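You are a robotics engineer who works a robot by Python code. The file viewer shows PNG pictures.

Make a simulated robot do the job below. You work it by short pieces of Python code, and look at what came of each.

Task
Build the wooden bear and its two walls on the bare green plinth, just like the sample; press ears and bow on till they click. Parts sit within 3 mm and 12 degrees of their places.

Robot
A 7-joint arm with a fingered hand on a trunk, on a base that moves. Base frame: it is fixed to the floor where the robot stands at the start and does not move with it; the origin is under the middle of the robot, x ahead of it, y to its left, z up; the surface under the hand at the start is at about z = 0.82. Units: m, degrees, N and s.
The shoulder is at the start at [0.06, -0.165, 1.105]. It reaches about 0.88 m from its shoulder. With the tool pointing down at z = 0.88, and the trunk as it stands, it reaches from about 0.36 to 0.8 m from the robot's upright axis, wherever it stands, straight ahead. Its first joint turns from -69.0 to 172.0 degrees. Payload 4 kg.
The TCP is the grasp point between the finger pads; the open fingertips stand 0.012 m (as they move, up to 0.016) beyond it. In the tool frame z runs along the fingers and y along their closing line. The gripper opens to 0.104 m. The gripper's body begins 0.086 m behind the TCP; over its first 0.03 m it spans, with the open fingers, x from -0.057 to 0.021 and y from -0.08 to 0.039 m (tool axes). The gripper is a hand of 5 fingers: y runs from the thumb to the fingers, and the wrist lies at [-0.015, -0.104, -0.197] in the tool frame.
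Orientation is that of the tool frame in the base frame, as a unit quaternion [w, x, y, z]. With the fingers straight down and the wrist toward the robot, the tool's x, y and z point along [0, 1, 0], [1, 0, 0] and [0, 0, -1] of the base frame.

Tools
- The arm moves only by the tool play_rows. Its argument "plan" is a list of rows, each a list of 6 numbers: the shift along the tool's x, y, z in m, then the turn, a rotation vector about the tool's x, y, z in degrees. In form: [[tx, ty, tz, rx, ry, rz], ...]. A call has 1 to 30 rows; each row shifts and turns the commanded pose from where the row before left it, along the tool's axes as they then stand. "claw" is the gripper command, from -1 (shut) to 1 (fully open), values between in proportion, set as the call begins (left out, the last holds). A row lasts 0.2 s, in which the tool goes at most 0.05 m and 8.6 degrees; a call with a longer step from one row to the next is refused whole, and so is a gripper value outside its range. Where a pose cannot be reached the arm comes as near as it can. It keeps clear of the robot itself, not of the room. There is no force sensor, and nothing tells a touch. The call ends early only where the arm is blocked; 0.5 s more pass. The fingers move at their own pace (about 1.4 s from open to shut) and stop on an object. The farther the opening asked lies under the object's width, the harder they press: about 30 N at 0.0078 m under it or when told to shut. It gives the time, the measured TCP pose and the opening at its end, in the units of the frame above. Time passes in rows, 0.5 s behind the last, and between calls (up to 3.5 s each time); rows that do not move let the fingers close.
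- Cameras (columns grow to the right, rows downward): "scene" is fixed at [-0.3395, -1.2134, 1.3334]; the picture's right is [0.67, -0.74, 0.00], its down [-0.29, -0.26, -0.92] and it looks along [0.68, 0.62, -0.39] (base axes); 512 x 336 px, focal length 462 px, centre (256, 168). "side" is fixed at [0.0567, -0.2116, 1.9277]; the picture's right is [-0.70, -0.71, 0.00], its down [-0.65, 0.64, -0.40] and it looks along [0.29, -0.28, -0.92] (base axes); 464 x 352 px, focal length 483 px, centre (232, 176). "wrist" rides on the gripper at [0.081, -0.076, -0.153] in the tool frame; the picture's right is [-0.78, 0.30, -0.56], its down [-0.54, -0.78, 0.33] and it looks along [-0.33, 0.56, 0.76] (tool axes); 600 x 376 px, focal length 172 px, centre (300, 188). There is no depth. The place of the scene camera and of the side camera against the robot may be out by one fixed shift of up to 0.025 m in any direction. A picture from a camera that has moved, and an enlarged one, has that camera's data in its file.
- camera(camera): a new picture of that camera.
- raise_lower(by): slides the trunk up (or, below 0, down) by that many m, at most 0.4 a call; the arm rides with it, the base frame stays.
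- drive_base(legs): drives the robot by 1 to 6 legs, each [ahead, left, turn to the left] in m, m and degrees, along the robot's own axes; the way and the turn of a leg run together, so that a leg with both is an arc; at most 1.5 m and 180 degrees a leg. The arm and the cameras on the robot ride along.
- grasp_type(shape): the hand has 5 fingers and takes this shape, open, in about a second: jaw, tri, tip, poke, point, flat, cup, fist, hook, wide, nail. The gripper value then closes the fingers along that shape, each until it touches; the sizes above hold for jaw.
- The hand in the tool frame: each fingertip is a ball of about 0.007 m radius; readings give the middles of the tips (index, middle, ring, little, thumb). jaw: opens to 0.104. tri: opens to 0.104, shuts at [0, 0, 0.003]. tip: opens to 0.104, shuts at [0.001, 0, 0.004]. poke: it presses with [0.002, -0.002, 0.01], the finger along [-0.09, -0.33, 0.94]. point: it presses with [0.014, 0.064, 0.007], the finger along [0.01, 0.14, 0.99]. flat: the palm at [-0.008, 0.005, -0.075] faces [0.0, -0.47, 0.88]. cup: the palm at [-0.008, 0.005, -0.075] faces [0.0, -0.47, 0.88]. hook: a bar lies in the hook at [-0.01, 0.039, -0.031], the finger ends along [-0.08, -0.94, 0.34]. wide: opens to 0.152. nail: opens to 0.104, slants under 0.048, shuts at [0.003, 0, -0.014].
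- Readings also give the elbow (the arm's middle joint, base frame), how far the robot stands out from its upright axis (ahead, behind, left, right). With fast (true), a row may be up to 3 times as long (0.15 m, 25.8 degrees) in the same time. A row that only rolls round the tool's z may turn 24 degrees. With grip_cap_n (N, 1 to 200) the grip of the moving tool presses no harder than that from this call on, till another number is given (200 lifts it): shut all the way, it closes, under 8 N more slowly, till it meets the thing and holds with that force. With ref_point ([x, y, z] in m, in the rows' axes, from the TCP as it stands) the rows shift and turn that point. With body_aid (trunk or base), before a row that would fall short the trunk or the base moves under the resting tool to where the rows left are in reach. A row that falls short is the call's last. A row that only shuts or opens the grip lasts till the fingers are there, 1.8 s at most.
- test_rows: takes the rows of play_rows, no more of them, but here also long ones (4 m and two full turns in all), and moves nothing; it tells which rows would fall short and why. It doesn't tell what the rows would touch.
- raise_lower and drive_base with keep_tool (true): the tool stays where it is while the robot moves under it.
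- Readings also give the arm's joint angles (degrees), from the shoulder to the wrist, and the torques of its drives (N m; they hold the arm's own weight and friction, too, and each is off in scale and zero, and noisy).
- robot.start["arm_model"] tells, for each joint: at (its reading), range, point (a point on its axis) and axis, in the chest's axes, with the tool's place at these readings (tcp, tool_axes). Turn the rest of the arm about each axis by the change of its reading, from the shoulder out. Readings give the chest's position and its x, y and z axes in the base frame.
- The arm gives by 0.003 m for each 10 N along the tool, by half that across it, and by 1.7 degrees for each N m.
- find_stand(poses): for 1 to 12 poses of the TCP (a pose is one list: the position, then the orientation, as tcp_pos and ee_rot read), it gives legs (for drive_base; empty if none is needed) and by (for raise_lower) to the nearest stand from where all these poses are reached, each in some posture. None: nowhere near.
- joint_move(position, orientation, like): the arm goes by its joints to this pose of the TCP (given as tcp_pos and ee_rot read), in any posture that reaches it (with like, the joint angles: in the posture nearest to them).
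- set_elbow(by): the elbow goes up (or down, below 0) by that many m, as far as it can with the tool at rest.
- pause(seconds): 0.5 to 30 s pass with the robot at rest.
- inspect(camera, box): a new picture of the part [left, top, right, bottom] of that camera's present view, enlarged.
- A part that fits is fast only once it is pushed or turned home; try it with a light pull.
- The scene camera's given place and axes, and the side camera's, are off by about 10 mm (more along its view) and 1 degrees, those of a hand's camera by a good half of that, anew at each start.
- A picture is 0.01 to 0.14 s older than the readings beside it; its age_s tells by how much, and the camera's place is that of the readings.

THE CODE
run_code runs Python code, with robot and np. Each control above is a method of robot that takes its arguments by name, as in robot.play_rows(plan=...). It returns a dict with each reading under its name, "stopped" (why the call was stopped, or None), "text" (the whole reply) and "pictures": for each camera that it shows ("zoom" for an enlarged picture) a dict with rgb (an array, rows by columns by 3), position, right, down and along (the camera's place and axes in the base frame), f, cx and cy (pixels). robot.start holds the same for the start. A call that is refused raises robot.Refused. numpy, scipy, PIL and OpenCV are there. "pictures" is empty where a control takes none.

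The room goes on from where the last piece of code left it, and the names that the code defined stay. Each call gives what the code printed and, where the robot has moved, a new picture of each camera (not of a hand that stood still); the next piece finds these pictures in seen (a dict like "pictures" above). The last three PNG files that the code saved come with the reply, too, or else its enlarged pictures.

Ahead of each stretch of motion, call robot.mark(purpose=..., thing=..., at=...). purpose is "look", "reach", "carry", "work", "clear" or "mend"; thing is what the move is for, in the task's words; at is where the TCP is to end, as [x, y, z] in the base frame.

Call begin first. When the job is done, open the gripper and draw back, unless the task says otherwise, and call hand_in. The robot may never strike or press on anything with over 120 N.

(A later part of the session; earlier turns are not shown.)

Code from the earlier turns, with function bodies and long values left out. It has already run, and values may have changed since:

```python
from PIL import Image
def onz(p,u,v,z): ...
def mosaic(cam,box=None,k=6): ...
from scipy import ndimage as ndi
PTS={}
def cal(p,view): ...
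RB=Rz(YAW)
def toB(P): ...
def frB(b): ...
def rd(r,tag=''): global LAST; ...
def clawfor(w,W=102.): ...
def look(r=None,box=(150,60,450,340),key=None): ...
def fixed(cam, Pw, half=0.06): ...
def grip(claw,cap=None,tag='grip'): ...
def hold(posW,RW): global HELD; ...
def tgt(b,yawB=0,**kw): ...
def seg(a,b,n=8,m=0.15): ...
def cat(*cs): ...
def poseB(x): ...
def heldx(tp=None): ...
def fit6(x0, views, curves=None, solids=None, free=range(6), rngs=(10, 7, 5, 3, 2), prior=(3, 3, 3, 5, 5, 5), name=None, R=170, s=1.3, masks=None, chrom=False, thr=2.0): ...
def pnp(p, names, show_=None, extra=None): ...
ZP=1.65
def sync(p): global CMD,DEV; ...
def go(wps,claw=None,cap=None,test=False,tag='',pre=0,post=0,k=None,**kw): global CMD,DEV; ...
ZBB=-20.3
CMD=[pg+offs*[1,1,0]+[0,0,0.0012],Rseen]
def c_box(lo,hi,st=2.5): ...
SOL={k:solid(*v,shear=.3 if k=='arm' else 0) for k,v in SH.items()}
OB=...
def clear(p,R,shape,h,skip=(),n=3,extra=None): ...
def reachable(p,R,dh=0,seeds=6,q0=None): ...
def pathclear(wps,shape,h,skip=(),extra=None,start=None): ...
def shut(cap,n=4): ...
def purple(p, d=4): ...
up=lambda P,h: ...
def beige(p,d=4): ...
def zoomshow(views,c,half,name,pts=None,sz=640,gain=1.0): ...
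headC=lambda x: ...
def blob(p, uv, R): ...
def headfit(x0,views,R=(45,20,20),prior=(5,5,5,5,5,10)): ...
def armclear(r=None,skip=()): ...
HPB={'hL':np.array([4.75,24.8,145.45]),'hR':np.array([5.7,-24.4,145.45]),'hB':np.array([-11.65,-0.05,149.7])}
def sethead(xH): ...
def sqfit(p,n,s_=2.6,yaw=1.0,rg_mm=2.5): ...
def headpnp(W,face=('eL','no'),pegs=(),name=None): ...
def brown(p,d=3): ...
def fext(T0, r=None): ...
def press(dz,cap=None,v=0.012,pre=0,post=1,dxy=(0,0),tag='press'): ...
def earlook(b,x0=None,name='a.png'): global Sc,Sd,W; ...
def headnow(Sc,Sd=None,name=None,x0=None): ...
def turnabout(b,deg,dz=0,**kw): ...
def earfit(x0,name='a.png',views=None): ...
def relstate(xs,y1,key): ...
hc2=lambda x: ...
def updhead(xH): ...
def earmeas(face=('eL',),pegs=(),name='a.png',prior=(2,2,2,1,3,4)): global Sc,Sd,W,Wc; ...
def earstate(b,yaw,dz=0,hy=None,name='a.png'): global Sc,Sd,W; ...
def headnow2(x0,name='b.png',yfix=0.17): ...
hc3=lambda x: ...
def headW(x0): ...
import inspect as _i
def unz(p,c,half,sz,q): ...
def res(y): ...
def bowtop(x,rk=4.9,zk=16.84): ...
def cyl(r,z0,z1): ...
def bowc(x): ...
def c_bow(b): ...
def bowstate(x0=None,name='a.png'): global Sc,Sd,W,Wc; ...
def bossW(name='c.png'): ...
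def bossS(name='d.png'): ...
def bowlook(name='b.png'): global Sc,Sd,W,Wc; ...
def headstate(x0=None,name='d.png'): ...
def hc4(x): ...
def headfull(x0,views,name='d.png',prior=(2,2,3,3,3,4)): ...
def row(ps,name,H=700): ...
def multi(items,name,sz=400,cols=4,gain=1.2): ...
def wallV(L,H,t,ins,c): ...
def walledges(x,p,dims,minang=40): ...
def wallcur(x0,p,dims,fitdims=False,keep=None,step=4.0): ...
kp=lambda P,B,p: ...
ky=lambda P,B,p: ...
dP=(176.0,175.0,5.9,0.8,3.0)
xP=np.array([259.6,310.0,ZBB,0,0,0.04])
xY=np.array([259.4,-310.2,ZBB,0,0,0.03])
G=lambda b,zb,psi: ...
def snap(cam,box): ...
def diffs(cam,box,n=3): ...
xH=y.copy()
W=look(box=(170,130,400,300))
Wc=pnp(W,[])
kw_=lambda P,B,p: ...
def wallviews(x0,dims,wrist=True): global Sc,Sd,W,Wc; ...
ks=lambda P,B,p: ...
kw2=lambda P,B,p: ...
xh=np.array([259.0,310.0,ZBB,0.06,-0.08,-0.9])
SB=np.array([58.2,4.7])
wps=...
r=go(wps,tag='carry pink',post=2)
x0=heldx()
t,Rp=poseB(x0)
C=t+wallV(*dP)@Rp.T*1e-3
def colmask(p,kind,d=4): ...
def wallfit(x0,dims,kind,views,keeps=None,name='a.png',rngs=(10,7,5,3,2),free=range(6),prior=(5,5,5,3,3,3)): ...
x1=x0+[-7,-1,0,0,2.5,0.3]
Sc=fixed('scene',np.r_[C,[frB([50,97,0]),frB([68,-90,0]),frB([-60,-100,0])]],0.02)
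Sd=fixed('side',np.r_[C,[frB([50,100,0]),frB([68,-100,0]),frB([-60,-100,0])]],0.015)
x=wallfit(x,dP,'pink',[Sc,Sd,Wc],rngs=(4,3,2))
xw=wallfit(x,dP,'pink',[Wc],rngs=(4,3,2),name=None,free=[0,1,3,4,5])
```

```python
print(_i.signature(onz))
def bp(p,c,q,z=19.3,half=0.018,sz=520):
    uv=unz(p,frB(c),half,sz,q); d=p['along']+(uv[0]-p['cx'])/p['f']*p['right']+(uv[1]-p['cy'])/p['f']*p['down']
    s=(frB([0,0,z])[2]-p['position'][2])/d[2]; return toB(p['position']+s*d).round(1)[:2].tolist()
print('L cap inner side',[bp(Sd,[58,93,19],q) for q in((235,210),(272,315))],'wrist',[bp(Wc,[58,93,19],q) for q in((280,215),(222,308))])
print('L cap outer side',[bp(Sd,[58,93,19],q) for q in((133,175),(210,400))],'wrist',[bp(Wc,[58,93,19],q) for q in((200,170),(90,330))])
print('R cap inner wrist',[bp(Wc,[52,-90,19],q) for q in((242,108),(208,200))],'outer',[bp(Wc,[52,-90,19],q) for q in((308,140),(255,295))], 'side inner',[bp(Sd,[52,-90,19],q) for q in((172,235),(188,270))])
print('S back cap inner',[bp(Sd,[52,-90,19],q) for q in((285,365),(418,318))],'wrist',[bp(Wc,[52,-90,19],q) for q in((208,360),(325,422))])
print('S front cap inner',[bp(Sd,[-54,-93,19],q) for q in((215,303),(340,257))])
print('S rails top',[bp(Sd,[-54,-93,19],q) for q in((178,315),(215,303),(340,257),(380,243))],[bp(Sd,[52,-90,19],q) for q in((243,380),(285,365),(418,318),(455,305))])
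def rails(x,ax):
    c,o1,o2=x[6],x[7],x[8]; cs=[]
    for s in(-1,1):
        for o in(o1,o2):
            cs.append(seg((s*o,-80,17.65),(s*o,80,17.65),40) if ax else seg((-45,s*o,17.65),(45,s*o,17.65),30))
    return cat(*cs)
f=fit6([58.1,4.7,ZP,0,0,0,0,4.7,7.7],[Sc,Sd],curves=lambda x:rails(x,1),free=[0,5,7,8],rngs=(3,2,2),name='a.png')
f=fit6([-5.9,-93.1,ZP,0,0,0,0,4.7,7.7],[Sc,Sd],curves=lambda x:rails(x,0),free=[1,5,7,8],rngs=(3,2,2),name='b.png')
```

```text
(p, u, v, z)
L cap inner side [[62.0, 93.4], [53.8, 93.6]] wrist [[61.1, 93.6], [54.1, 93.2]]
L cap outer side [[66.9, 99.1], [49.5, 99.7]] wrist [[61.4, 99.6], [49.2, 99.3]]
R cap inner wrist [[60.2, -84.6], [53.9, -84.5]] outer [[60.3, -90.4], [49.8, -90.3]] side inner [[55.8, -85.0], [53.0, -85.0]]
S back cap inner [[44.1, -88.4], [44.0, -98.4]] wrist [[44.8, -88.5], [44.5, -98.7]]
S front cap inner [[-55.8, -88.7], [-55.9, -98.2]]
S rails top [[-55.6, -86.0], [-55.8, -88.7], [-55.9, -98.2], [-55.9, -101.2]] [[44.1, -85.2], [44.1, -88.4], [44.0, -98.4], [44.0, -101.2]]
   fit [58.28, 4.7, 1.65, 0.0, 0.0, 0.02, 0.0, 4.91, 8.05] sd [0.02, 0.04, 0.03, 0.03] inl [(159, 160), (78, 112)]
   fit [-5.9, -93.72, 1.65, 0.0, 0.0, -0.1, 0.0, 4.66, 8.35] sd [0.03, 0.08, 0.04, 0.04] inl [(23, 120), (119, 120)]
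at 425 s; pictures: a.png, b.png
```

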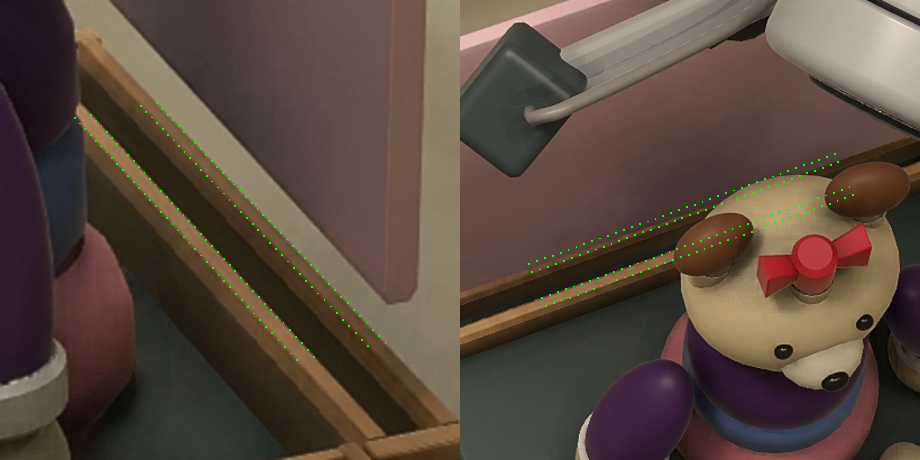

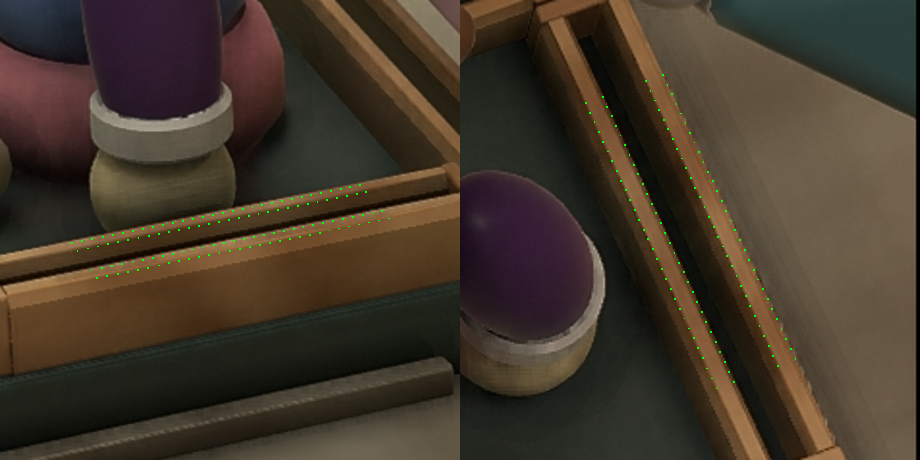

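```python
hold(*poseB(x)); SB=np.array([58.25,4.4]); SS=np.array([-5.85,-93.4])
r=go([tgt([*SB,24.5],0,v=0.035)],tag='centre',post=1)
def wallnow(dims,kind,name='a.png',rngs=(10,7,5,3,2),dx=0):
    x0=heldx(); wallviews(x0,dims); x0=heldx()+dx; print('   held',x0.round(2))
    x=wallfit(x0,dims,kind,[Sc,Sd,Wc],rngs=rngs,name=name)
    xs=wallfit(x,dims,kind,[Sc,Sd],rngs=(4,3,2),name=None); return x,xs
x,xs=wallnow(dP,'pink')
t,Rp=poseB(x); print('corners',toB(t+wallV(*dP)[:4]@Rp.T*1e-3).round(1).tolist())
```

```text
centre (4 rows) t 426.1 tcp [0.313, -0.5146, 1.0463] B [ 59.8   5.4 186.7] q [0.021, 0.827, 0.562, 0.001] w 0.0028 stopped None
   j [-4.8, 50.7, -2.4, 120.3, 22.5, -76.3, 46.8] elbowB [-273. -230.  328.] tq [7.54, 11.91, 7.2, 4.35, -0.6, 0.73, -0.04]
   read-cmd mm(B) [-0.1 -0.2 -0.6] deg(B) [ 0.16 -0.12 -0.06]
   pnp [] shift [0. 0. 0.] [0. 0. 0.] res px None
   seen-cmd mm(B) [-0.1  -0.37 -0.07] deg(B) [ 0.16 -0.11 -0.06]
   held [58.46  4.5  24.43  0.16 -0.11 -0.06]
   fit [58.29, 4.89, 24.43, 0.39, -0.01, 0.68] sd [0.05, 0.04, 0.07, 0.02, 0.02, 0.02] inl [(113, 195), (121, 164), (158, 200)]
   fit [57.45, 5.05, 24.68, 0.51, 0.38, 0.56] sd [0.05, 0.06, 0.05, 0.03, 0.02, 0.02] inl [(174, 209), (136, 161)]
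corners [[57.2, -82.3, 23.8], [61.5, -82.3, 23.8], [59.4, 92.1, 25.0], [55.1, 92.1, 25.0]]
at 426 s; pictures: scene, wrist, side, a.png
```

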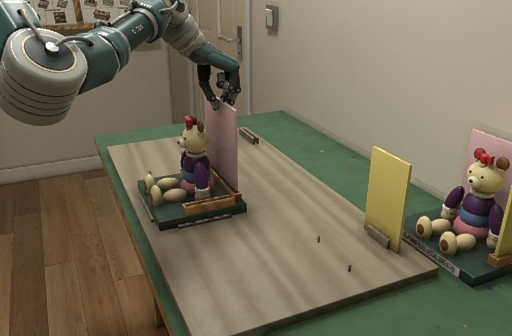

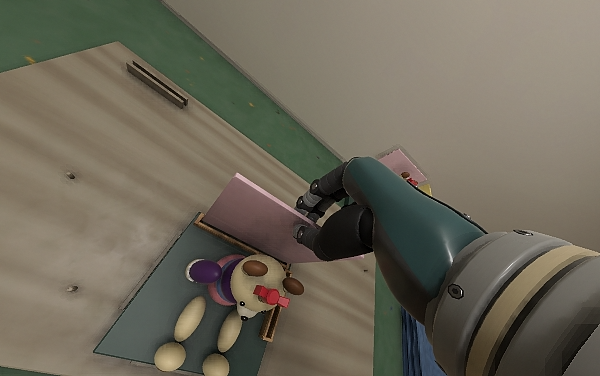

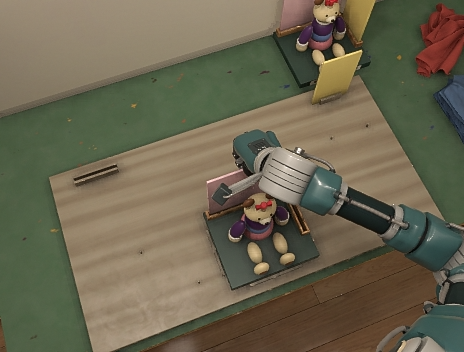

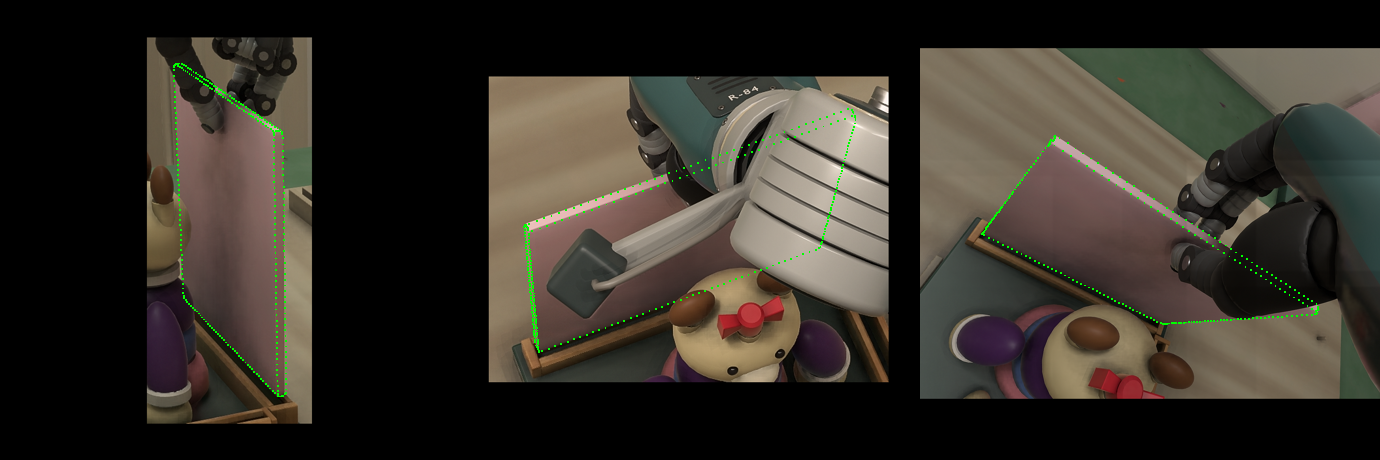

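```python
hold(*poseB(xs)); T0=np.array(LAST['joint torques'])
r=go([tgt([*SB,22.5],0,v=0.01,r=0.001),tgt([*SB,11],0,v=0.018)],tag='insert',k=0,post=0); print(fext(T0))
x,xs=wallnow(dP,'pink')
```

```text
insert (5 rows) t 427.4 tcp [0.3141, -0.5149, 1.0311] B [ 61.    5.5 171.5] q [0.024, 0.83, 0.557, -0.002] w 0.0028 stopped None
   j [-5.2, 49.4, -3.8, 119.1, 19.8, -75.1, 47.3] elbowB [-279. -226.  319.] tq [7.5, 12.19, 6.92, 4.85, -0.68, 0.6, -0.07]
   read-cmd mm(B) [ 1.4 -0.4 -2. ] deg(B) [ 0.04  0.26 -0.11]
[ 1.3  0.5 -1.3]
   pnp [] shift [0. 0. 0.] [0. 0. 0.] res px None
   seen-cmd mm(B) [ 0.86 -0.37 -1.88] deg(B) [-0.04  0.24 -0.04]
   held [ 5.843e+01  3.910e+00  9.130e+00 -4.000e-02  2.400e-01 -4.000e-02]
   fit [58.41, 4.22, 10.13, 0.02, -0.0, 0.26] sd [0.07, 0.05, 0.09, 0.02, 0.03, 0.02] inl [(120, 166), (41, 130), (162, 192)]
   fit [57.77, 3.76, 10.39, 0.03, 0.24, 0.12] sd [0.1, 0.06, 0.07, 0.03, 0.04, 0.02] inl [(143, 167), (129, 132)]
at 427 s; pictures: scene, wrist, side, a.png
```

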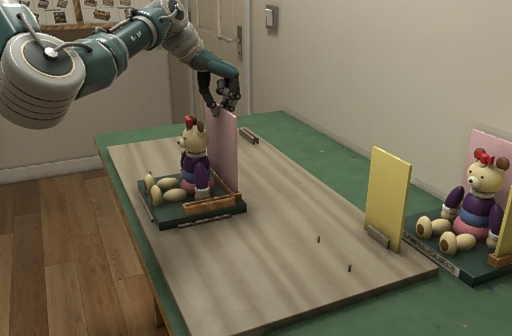

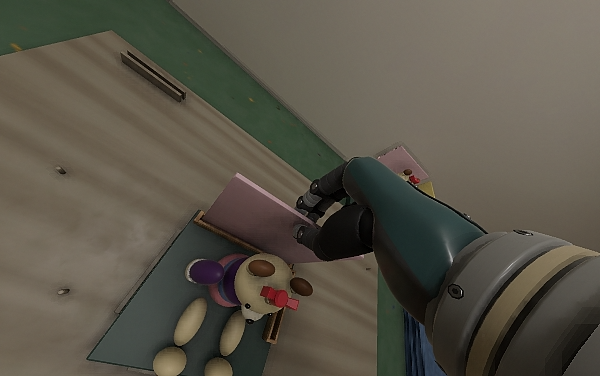

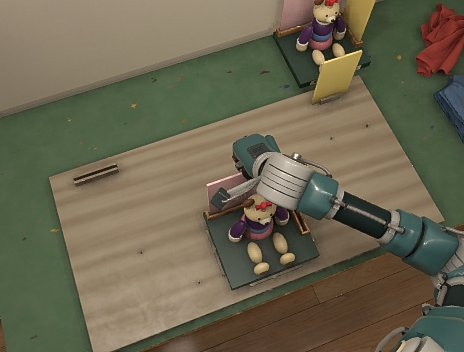

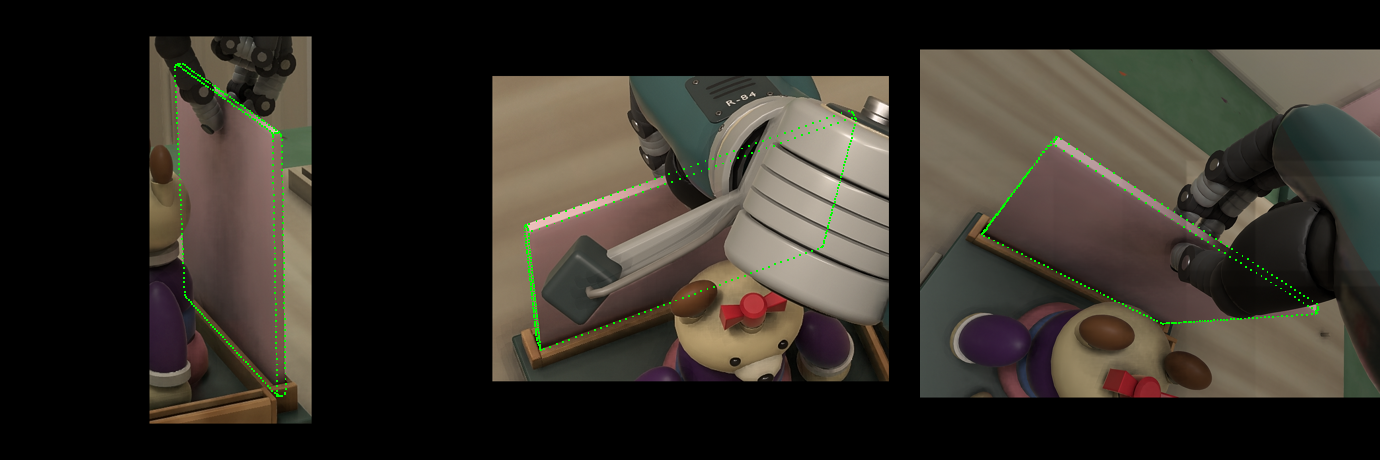

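```python
hold(*poseB(xs))
r=go([tgt([SB[0]-0.1,SB[1]-0.2,ZP-0.8],0,v=0.018)],tag='seat',k=0,post=1); print(fext(T0))
ks_=lambda P,B,p:B[:,2]>21
def wallnow2(dims,kind,name='a.png',x0=None,wrist=True):
    x0=heldx() if x0 is None else x0; wallviews(x0,dims,wrist)
    x0=x0.copy(); x0[2]=max(x0[2],ZP)
    xs=wallfit(x0,dims,kind,[Sc,Sd],keeps=[ks_,ks_],rngs=(8,6,4,3,2),name=name)
    t,Rp=poseB(xs); print('   centre',toB(t+Rp@[0,0,0.0875]).round(2),'top',toB(t+Rp@[0,0,0.175]).round(2)); return xs
xs=wallnow2(dP,'pink')
```

```text
seat (4 rows) t 428.3 tcp [0.3147, -0.514, 1.0232] B [ 61.2   6.6 163.6] q [0.03, 0.829, 0.558, -0.003] w 0.0028 stopped None
   j [-5.4, 48.6, -4.6, 118.3, 18.2, -73.9, 47.4] elbowB [-283. -221.  314.] tq [7.34, 10.8, 5.86, 3.95, -0.21, 0.52, -0.13]
   read-cmd mm(B) [1.  0.5 1.5] deg(B) [-0.36 -0.24  0.2 ]
[ 1.  -0.5  2.2]
   pnp [] shift [0. 0. 0.] [0. 0. 0.] res px None
   seen-cmd mm(B) [0.46 0.13 2.17] deg(B) [-0.32 -0.28  0.18]
   fit [58.23, 4.52, 1.58, 0.02, 0.34, 0.07] sd [0.11, 0.07, 0.07, 0.03, 0.05, 0.02] inl [(139, 159), (129, 132)]
   centre [58.75  4.49 89.08] top [ 59.27   4.46 176.58]
at 428 s; pictures: scene, wrist, side, a.png
```

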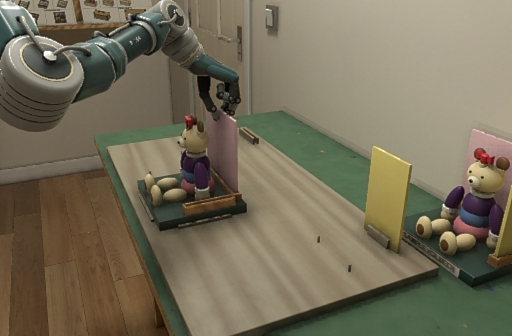

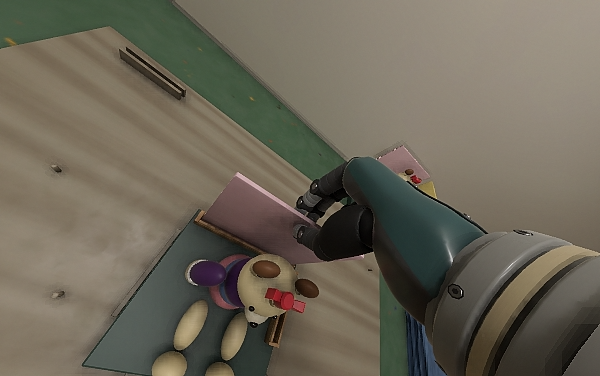

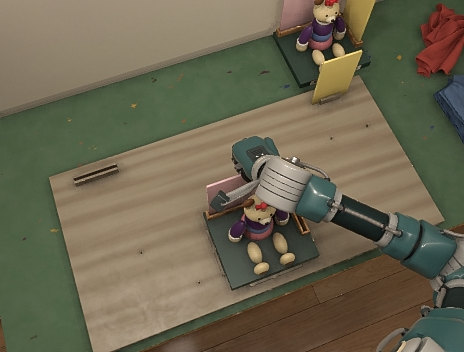

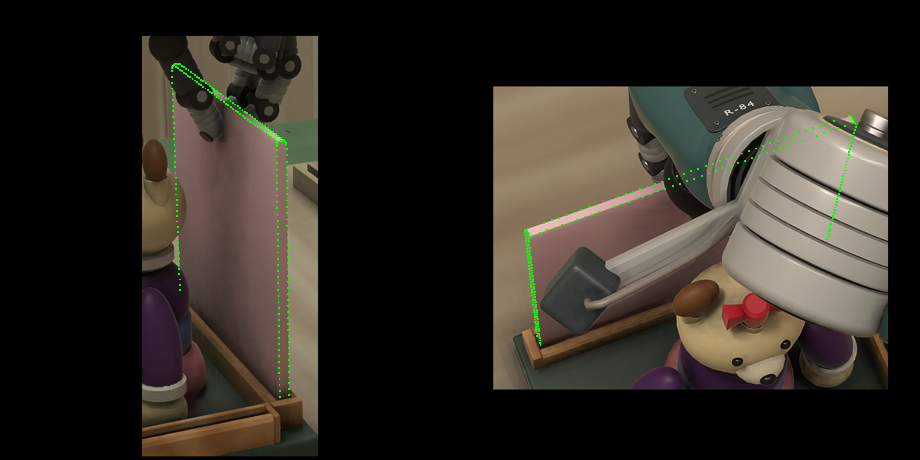

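```python
robot.mark(purpose='clear',thing='pink wall',at=(CMD[0]+[0,0,0.04]).tolist())
r=grip(clawfor(30))
xPW=wallnow2(dP,'pink',x0=xs); W=look(); Wc=pnp(W,[]); sync(Wc)
OB['pw']=c_box((55.2,-83.6,1.6),(61.3,92.5,176.7))
for dh in(-0.04,-0.06,-0.08):
    print(dh,'pick',reachable(*G(xY,ZBB,0),dh=dh,seeds=8))
    for psi in(90,-90):
        for zb in(ZP,40): print('   ',psi,zb,reachable(*G(SS,zb,psi),dh=dh,seeds=10))
for psi in(90,-90): print(psi,clear(*G(SS,ZP,psi),'tri',23,n=4,skip=('yw',)))
```

```text
grip t 430.0 tcp [0.3136, -0.5146, 1.022] B [ 60.4   5.6 162.4] q [0.029, 0.829, 0.558, -0.001] w 0.0313 stopped None
   j [-5.4, 48.6, -4.6, 118.0, 18.2, -73.7, 47.3] elbowB [-285. -222.  314.] tq [7.98, 12.39, 6.73, 4.4, -0.52, 0.49, -0.11]
   read-cmd mm(B) [-0.2 -0.6 -1.9] deg(B) [0.21 0.   0.03]
   tips [[9.0, 22.2, 3.8], [-9.1, 22.7, 3.9], [-25.2, -6.7, -56.6], [-36.0, -8.2, -62.2], [0.0, -22.9, 2.8]]
   pnp [] shift [0. 0. 0.] [0. 0. 0.] res px None
   seen-cmd mm(B) [-0.14 -0.05 -2.22] deg(B) [0.17 0.09 0.  ]
   fit [58.33, 4.45, 1.63, 0.03, -0.05, 0.06] sd [0.13, 0.07, 0.07, 0.03, 0.06, 0.03] inl [(160, 180), (126, 131)]
   centre [58.25  4.4  89.13] top [ 58.17   4.35 176.63]
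   pnp [] shift [0. 0. 0.] [0. 0. 0.] res px None
   seen-cmd mm(B) [0. 0. 0.] deg(B) [0. 0. 0.]
-0.04 pick ([48.0, 59.0, -23.0, 24.0, 73.0, -49.0, -29.0], np.float64(0.0), 22, [-132.0, -195.0, 392.0])
    90 1.65 ([-25.0, 65.0, 24.0, 98.0, 102.0, -78.0, -74.0], np.float64(0.0), 37, [-297.0, -292.0, 369.0])
    90 40 ([-13.0, 113.0, -30.0, 100.0, -16.0, 44.0, 72.0], np.float64(0.0), 34, [-216.0, -263.0, 617.0])
    -90 1.65 ([23.0, -13.0, 38.0, 115.0, -62.0, -102.0, 50.0], np.float64(0.1), 10, [-273.0, 127.0, 200.0])
    -90 40 ([27.0, -13.0, 38.0, 118.0, -66.0, -105.0, 44.0], np.float64(0.1), 10, [-250.0, 134.0, 212.0])
-0.06 pick ([46.0, 60.0, -20.0, 29.0, 70.0, -51.0, -25.0], np.float64(0.0), 27, [-139.0, -203.0, 374.0])
    90 1.65 ([-32.0, 70.0, 28.0, 99.0, 107.0, -75.0, -73.0], np.float64(0.0), 34, [-293.0, -302.0, 380.0])
    90 40 ([76.0, 99.0, -93.0, 101.0, -53.0, 62.0, 101.0], np.float64(0.0), 43, [-276.0, -313.0, 488.0])
    -90 1.65 ([26.0, -14.0, 40.0, 117.0, -65.0, -102.0, 46.0], np.float64(0.1), 9, [-260.0, 140.0, 190.0])
    -90 40 ([33.0, -16.0, 42.0, 119.0, -71.0, -102.0, 39.0], np.float64(0.1), 7, [-234.0, 160.0, 212.0])
-0.08 pick ([46.0, 62.0, -22.0, 33.0, 71.0, -53.0, -22.0], np.float64(0.1), 31, [-143.0, -212.0, 361.0])
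    90 1.65 ([51.0, 98.0, -74.0, 100.0, -48.0, 56.0, 96.0], np.float64(0.0), 44, [-265.0, -308.0, 484.0])
    90 40 ([-33.0, 70.0, 38.0, 102.0, 109.0, -82.0, -67.0], np.float64(0.0), 33, [-292.0, -304.0, 366.0])
    -90 1.65 ([-46.0, 119.0, 14.0, 118.0, 79.0, -84.0, 162.0], np.float64(0.0), 10, [-139.0, -205.0, 565.0])
    -90 40 ([37.0, -16.0, 42.0, 120.0, -75.0, -101.0, 36.0], np.float64(0.1), 7, [-221.0, 169.0, 205.0])
90 [(13.7, 'EarR', [-9, 36, -8]), (21.8, 'Head', [-9, 36, -8]), (24.0, 'pw', [-41, 23, -41]), (29.8, 'bow', [9, 38, -17])]
-90 [(21.2, 'EarR', [0, -34, -16]), (30.1, 'Head', [0, -34, -16]), (34.6, 'bow', [0, -34, -16]), (50.3, 'pw', [0, -34, -16])]
at 430 s; pictures: scene, wrist, side, a.png
```

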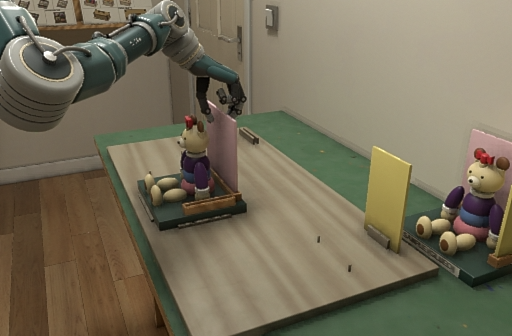

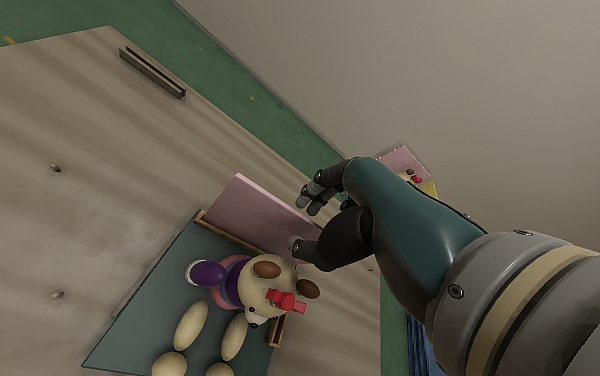

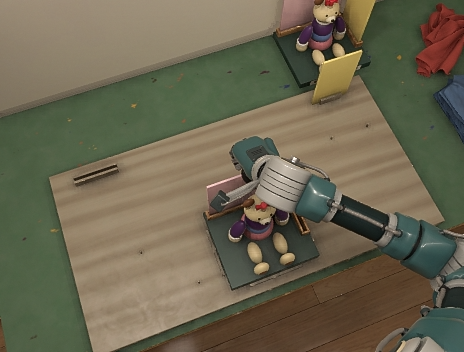

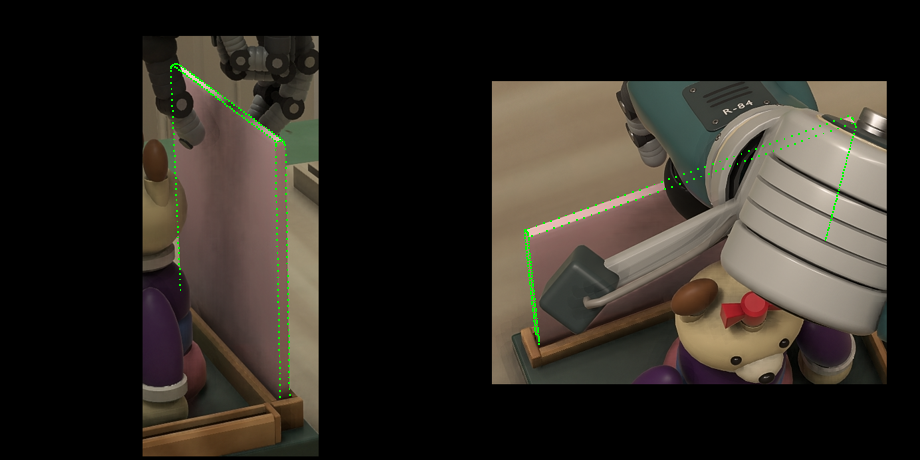

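```python
pg,Rg=G(xY,ZBB,0)
robot.mark(purpose='reach',thing='yellow wall',at=pg.tolist())
hv=pg+[0,0,0.036+0.06]
top=CMD[0]+[0,0,0.05]
wps=[dict(p=top,r=0.018,v=0.12),dict(p=top+RB@np.array([50,-75,18])*1e-3,R=Rg,r=0.05),dict(p=hv,v=0.23)]
pathclear(wps,'tri',23)
rt=go(wps,test=True)
if 'every row is in reach' in rt['text']:
    r=go(wps,tag='reach yellow'); armclear()
    xPW2=wallnow2(dP,'pink',x0=xPW,wrist=False)
```

```text
path [('pw', (9.6, np.float64(0.0))), ('EarL', (14.3, np.float64(0.0))), ('Head', (16.4, np.float64(0.0))), ('EarR', (21.6, np.float64(0.0))), ('bow', (45.8, np.float64(2.4)))]
13 rows: every row is in reach
reach yellow (13 rows) t 433.9 tcp [0.3731, -0.8846, 1.0955] B [ 259.5 -311.9  235.9] q [0.0, 0.835, 0.551, 0.0] w 0.0314 stopped None
   j [40.1, 60.6, -4.6, 39.4, 57.8, -59.4, -20.2] elbowB [-152. -212.  426.] tq [12.01, 17.05, 5.15, 4.62, 0.31, 0.61, -0.07]
   read-cmd mm(B) [-0.6 -2.  -0.5] deg(B) [ 0.   0.  -0.2]
   arm [(240, 'yw'), (268, 'pw'), (272, 'bow')]
   fit [58.39, 4.35, 1.57, -0.0, -0.06, -0.0] sd [0.08, 0.05, 0.06, 0.02, 0.03, 0.02] inl [(158, 167), (219, 226)]
   centre [58.29  4.36 89.07] top [ 58.19   4.36 176.57]
at 434 s; pictures: scene, wrist, side, a.png
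```

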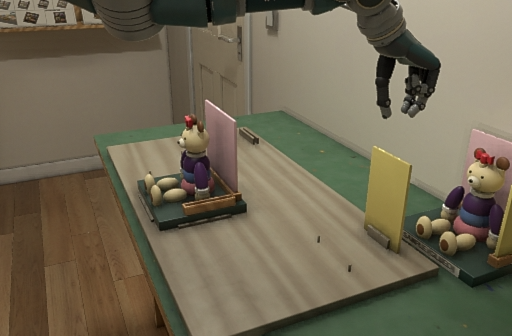

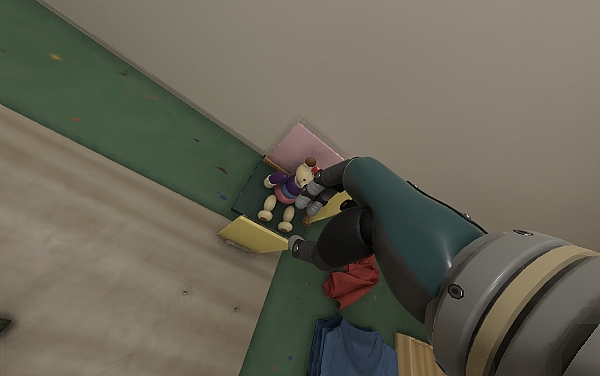

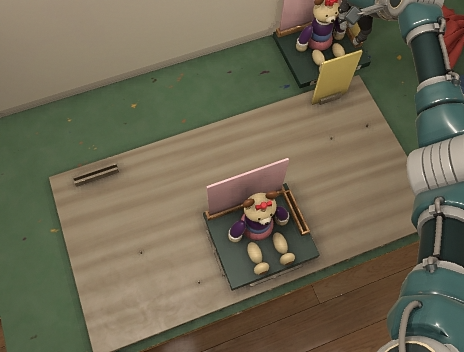

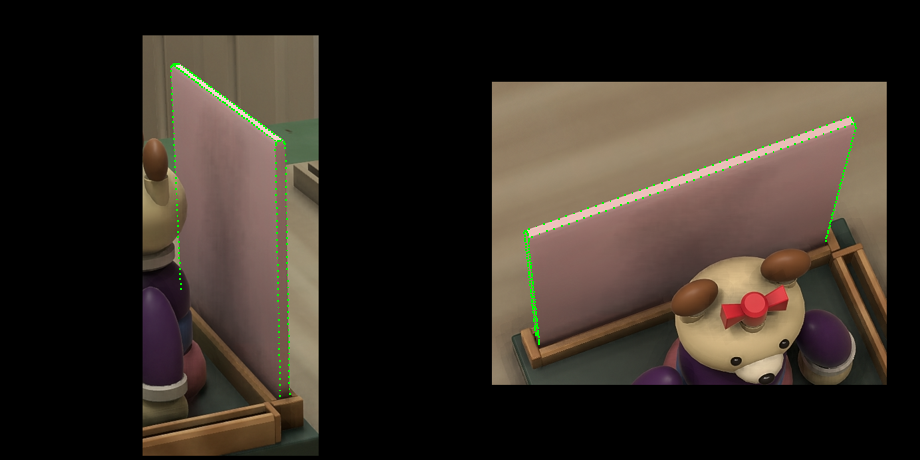

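```python
Vc=fixed('scene',np.array([frB([-115,-105,0]),frB([72,105,0]),frB([60,90,178]),frB([72,-105,0]),frB([-115,105,0])]),0.01); Vd=fixed('side',np.array([frB([-115,-105,0]),frB([72,105,0]),frB([60,-90,178]),frB([60,92,178]),frB([-115,105,0])]),0.01)
row([Vc,Vd],'a.png',900)
Ssc=cal(mosaic('scene',[395,115,512,290]),'scene'); Ssd=cal(mosaic('side',[265,0,385,100]),'side')
W=look(box=(215,110,370,260)); Wc=pnp(W,[]); sync(Wc); Wsam=Wc
row([Ssd,Wsam],'b.png',800)
for n in('pFL','pFR','pLL','pLR','pAL','pAR','pC'): print(n,toB(PTS[n]).round(1))
for k in('PawR','PawL','CuffL','CuffR','ArmR','ArmL','FootL','FootR','LegL','LegR'): print(k,((OB[k].min(0)+OB[k].max(0))/2).round(1)[:2],OB[k].min(0)[2].round(1),OB[k].max(0)[2].round(1))
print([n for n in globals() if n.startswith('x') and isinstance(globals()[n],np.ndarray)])
```

```text
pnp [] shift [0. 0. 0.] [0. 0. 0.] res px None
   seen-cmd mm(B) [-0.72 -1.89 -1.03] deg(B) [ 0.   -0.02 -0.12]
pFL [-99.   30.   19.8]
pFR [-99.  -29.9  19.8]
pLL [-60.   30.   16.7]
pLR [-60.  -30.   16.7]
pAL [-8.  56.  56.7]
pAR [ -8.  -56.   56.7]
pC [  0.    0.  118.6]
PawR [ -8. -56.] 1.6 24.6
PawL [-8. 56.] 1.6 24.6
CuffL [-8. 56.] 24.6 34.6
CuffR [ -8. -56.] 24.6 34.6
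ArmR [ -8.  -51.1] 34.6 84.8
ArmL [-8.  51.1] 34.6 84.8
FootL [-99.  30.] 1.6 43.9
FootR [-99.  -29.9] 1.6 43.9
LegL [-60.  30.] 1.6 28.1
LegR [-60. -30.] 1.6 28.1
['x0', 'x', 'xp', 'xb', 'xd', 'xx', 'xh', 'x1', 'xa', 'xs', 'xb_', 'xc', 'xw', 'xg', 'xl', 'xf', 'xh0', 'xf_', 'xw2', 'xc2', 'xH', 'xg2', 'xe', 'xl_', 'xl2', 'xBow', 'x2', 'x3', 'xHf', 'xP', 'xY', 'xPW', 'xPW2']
at 434 s; pictures: a.png, b.png
```

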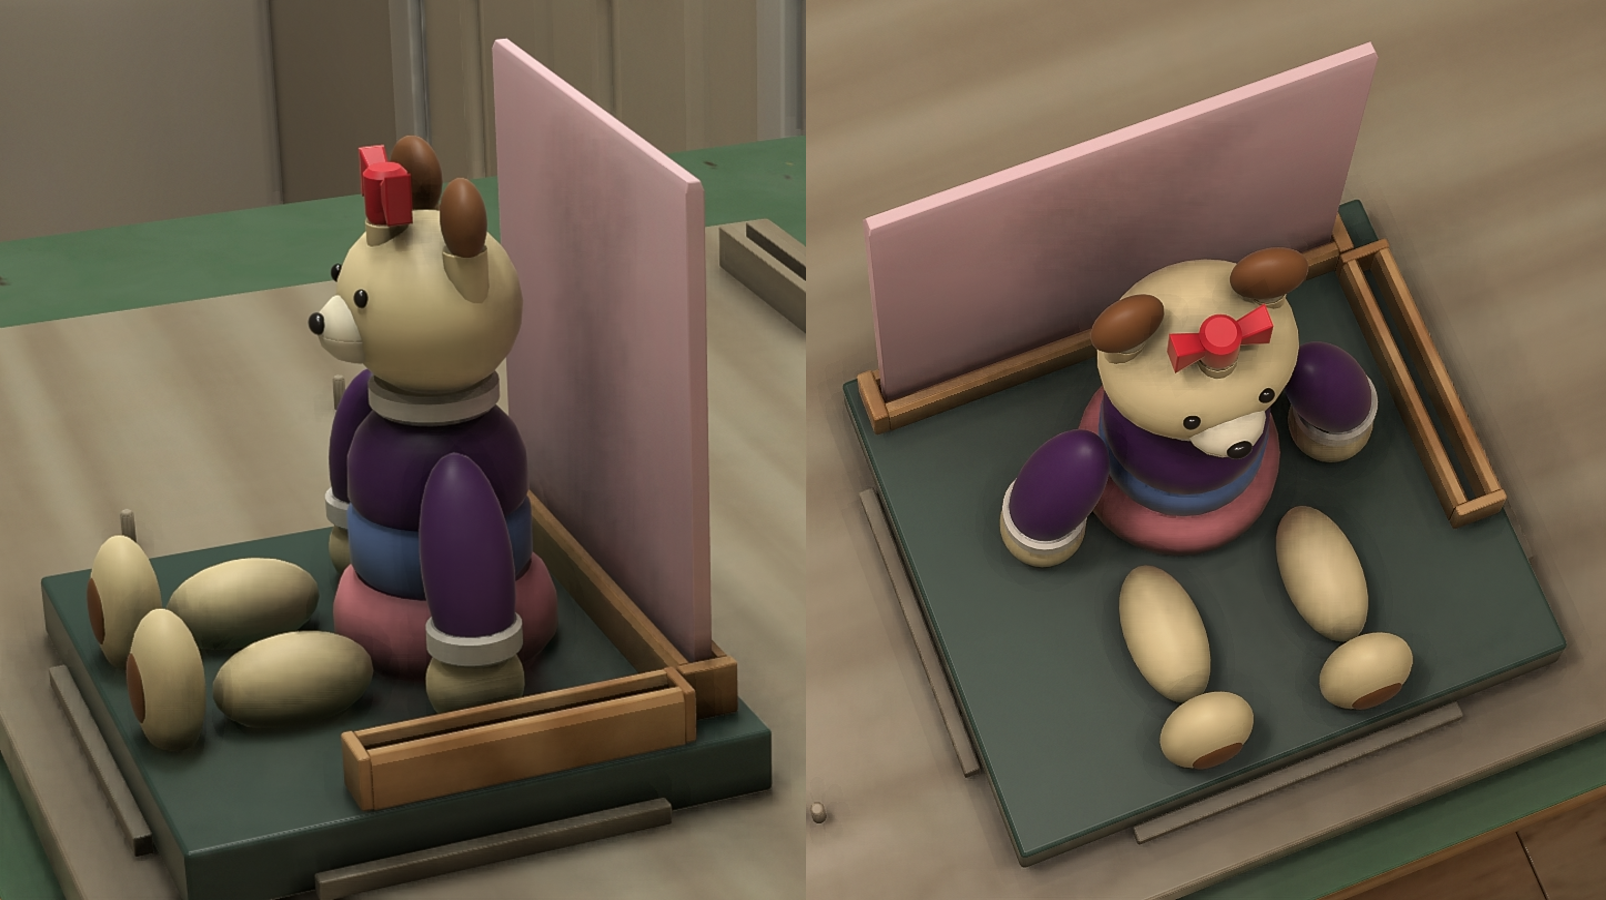

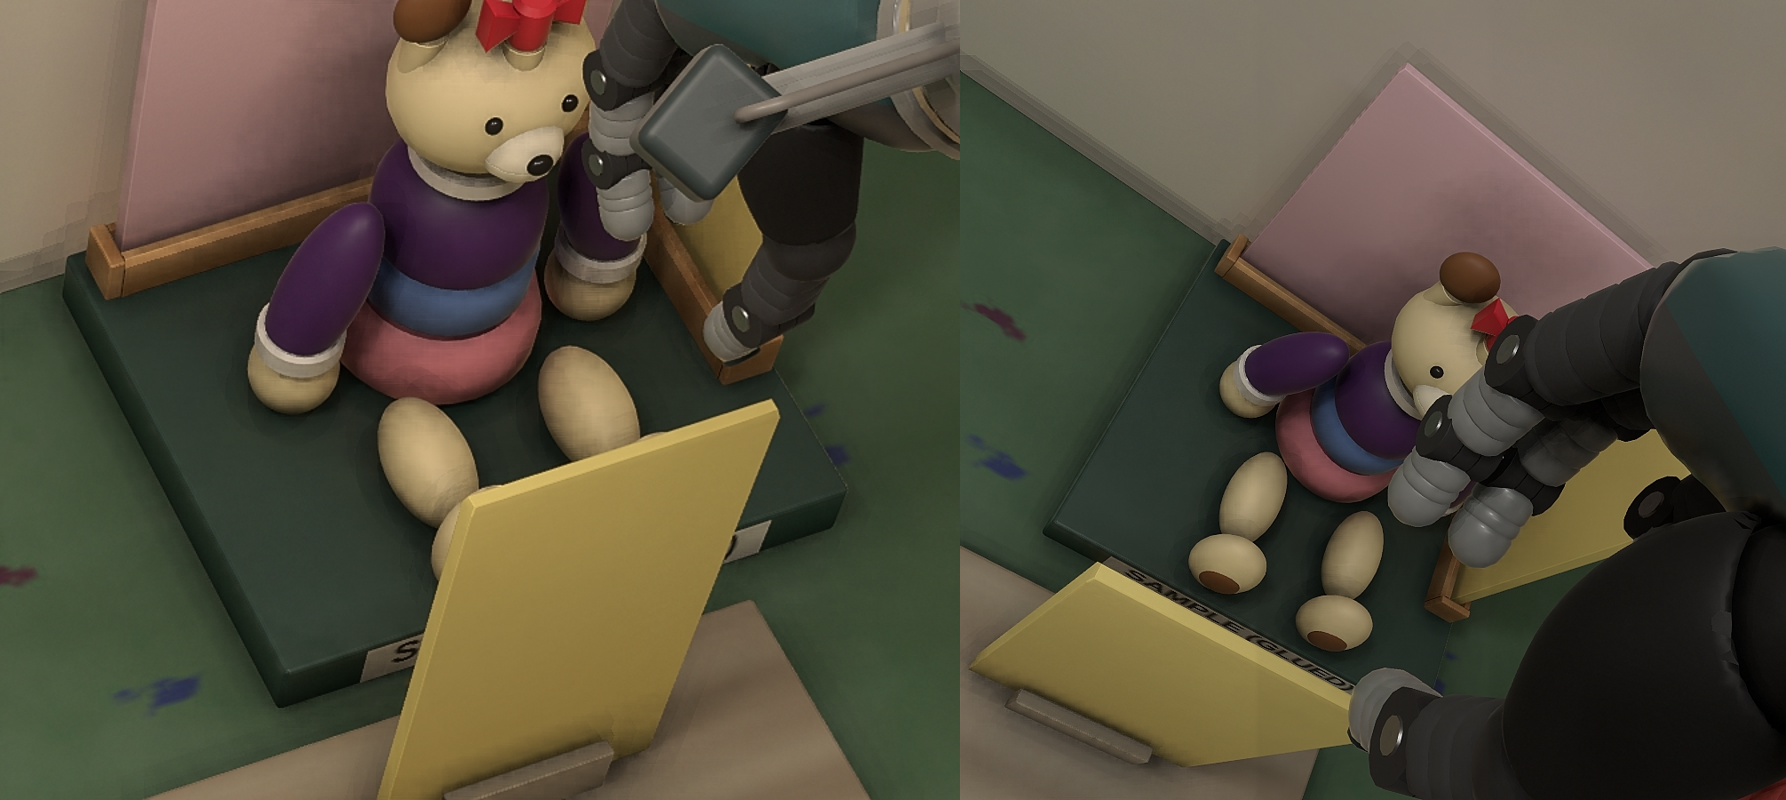

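```python
V2=[Vc,Vd]; R_={}
ims=[]
def chk(nm,kind,x0,mask=None,free=(0,1,2,5),views=V2,prior=(2,2,2,2,2,8)):
    print(nm,end=' '); x=fit6(x0,views,solids=[SOL[kind]],free=free,prior=prior,rngs=(6,4,3,2,2),masks=[mask(p) for p in views] if mask else None,name='t.png'); R_[nm]=x
    ims.append(np.array(Image.open('t.png').resize((520,260)))); return x
chk('legL','leg',[-60,30,ZP,0,0,0],beige); chk('legR','leg',[-60,-30,ZP,0,0,0],beige)
chk('footL','foot',[-99,30,ZP,0,0,0],beige); chk('footR','foot',[-99,-30,ZP,0,0,0],beige)
chk('armR','arm',[-8,-56,34.6,0,0,0],purple); chk('armL','arm',[-8,56,34.6,0,0,180],purple)
chk('pawL','paw',[-8,56,ZP,0,0,0],beige,free=(0,1,2)); chk('pawR','paw',[-8,-56,ZP,0,0,0],beige,free=(0,1,2))
chk('cuffL','cuff',[-8,56,24.6,0,0,0],None,free=(0,1,2)); chk('cuffR','cuff',[-8,-56,24.6,0,0,0],None,free=(0,1,2))
xH=fit6(xH,V2,solids=[SOL['head']],rngs=(8,6,4,3,2,2),prior=(1,1,1,1,1,4)); xHf=headfit(xH,V2,R=(22,22),prior=(.3,.3,.3,.5,.5,5))
y=headfull(xH,V2); xH=y; updhead(xH)
for k,yw in(('hL',7),('hR',-9)):
    xs=chk('ear'+k,'ear',np.r_[HPB[k],0,0,yw],lambda p:brown(p,4),free=range(6),prior=(2,2,3,3,3,6)); relstate(xs,xH,k)
xs=fit6(np.r_[HPB['hB'],0,0,-2.5],V2,curves=bowc,rngs=(6,5,3,2),prior=(1,1,2,3,3,4),name='b.png'); relstate(xs,xH,'hB')
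Image.fromarray(np.concatenate([np.concatenate(ims[i:i+3],1) for i in range(0,12,3)],0)).save('a.png')
```

```text
legL    fit [-60.58, 29.91, 1.79, 0.0, 0.0, 0.28] sd [0.06, 0.04, 0.1, 0.23] inl [(18, 24), (84, 87)]
legR    fit [-60.19, -30.83, 1.69, 0.0, 0.0, 0.26] sd [0.05, 0.03, 0.07, 0.2] inl [(40, 42), (88, 88)]
footL    fit [-98.93, 30.13, 1.86, 0.0, 0.0, 0.38] sd [0.05, 0.06, 0.17, 0.55] inl [(34, 46), (79, 90)]
footR    fit [-99.59, -29.88, 1.88, 0.0, 0.0, 0.14] sd [0.04, 0.05, 0.12, 0.5] inl [(55, 65), (79, 90)]
armR    fit [-7.83, -56.62, 34.74, 0.0, 0.0, -4.49] sd [0.06, 0.06, 0.07, 0.62] inl [(42, 55), (55, 67)]
armL    fit [-7.76, 55.24, 34.59, 0.0, 0.0, 182.4] sd [0.06, 0.05, 0.11, 0.52] inl [(32, 34), (83, 88)]
pawL    fit [-7.52, 55.64, 2.26, 0.0, 0.0, 0.0] sd [0.08, 0.08, 0.26] inl [(4, 5), (31, 31)]
pawR    fit [-8.48, -56.49, 1.99, 0.0, 0.0, 0.0] sd [0.05, 0.06, 0.11] inl [(42, 55), (40, 40)]
cuffL    fit [-6.1, 54.48, 24.82, 0.0, 0.0, 0.0] sd [0.06, 0.07, 0.12] inl [(24, 39), (44, 52)]
cuffR    fit [-7.98, -56.53, 25.97, 0.0, 0.0, 0.0] sd [0.05, 0.06, 0.05] inl [(53, 58), (57, 68)]
   fit [-0.19, -1.96, 95.75, -2.73, 0.32, -2.32] sd [0.24, 0.33, 0.06, 0.73, 0.55, 0.64] inl [(62, 73), (63, 76)]
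   face [-0.31, -2.05, 95.6, -1.59, 0.46, -0.82] [('scene', 'eR'), ('scene', 'no'), ('side', 'eL'), ('side', 'eR')] res [0.8 0.7 0.2 0. ]
   fit [-0.26, -0.69, 95.8, 0.07, 0.33, -1.43] sd [0.07, 0.07, 0.04, 0.08, 0.08, 0.06] inl [(55, 73), (66, 69), (80, 87), (67, 76), (83, 90), (87, 88)]
{'hL': array([  5.63,  23.62, 145.59]), 'hR': array([  4.41, -25.37, 145.54]), 'hB': array([-11.95,  -0.46, 149.93])}
earhL    fit [4.87, 23.7, 145.66, -0.19, 1.42, 6.91] sd [0.09, 0.21, 0.09, 1.2, 0.45, 0.37] inl [(38, 40), (83, 85)]
   in head frame [ 4.24 24.56 49.86] nominal [ 5.  24.5 49.8] rel yaw 8.3
earhR    fit [4.63, -25.46, 145.42, -0.08, 1.07, -10.04] sd [0.08, 0.21, 0.1, 1.18, 0.47, 0.5] inl [(69, 72), (77, 77)]
   in head frame [  5.22 -24.59  49.68] nominal [  5.  -24.5  49.8] rel yaw -8.6
   fit [-12.04, -0.57, 149.86, 0.61, 0.0, -2.82] sd [0.1, 0.08, 0.04, 0.28, 0.35, 0.17] inl [(106, 130), (133, 142)]
   in head frame [-12.09  -0.11  54.  ] nominal [-12.     0.    54.07] rel yaw -1.4
at 434 s; pictures: t.png, b.png, a.png
```

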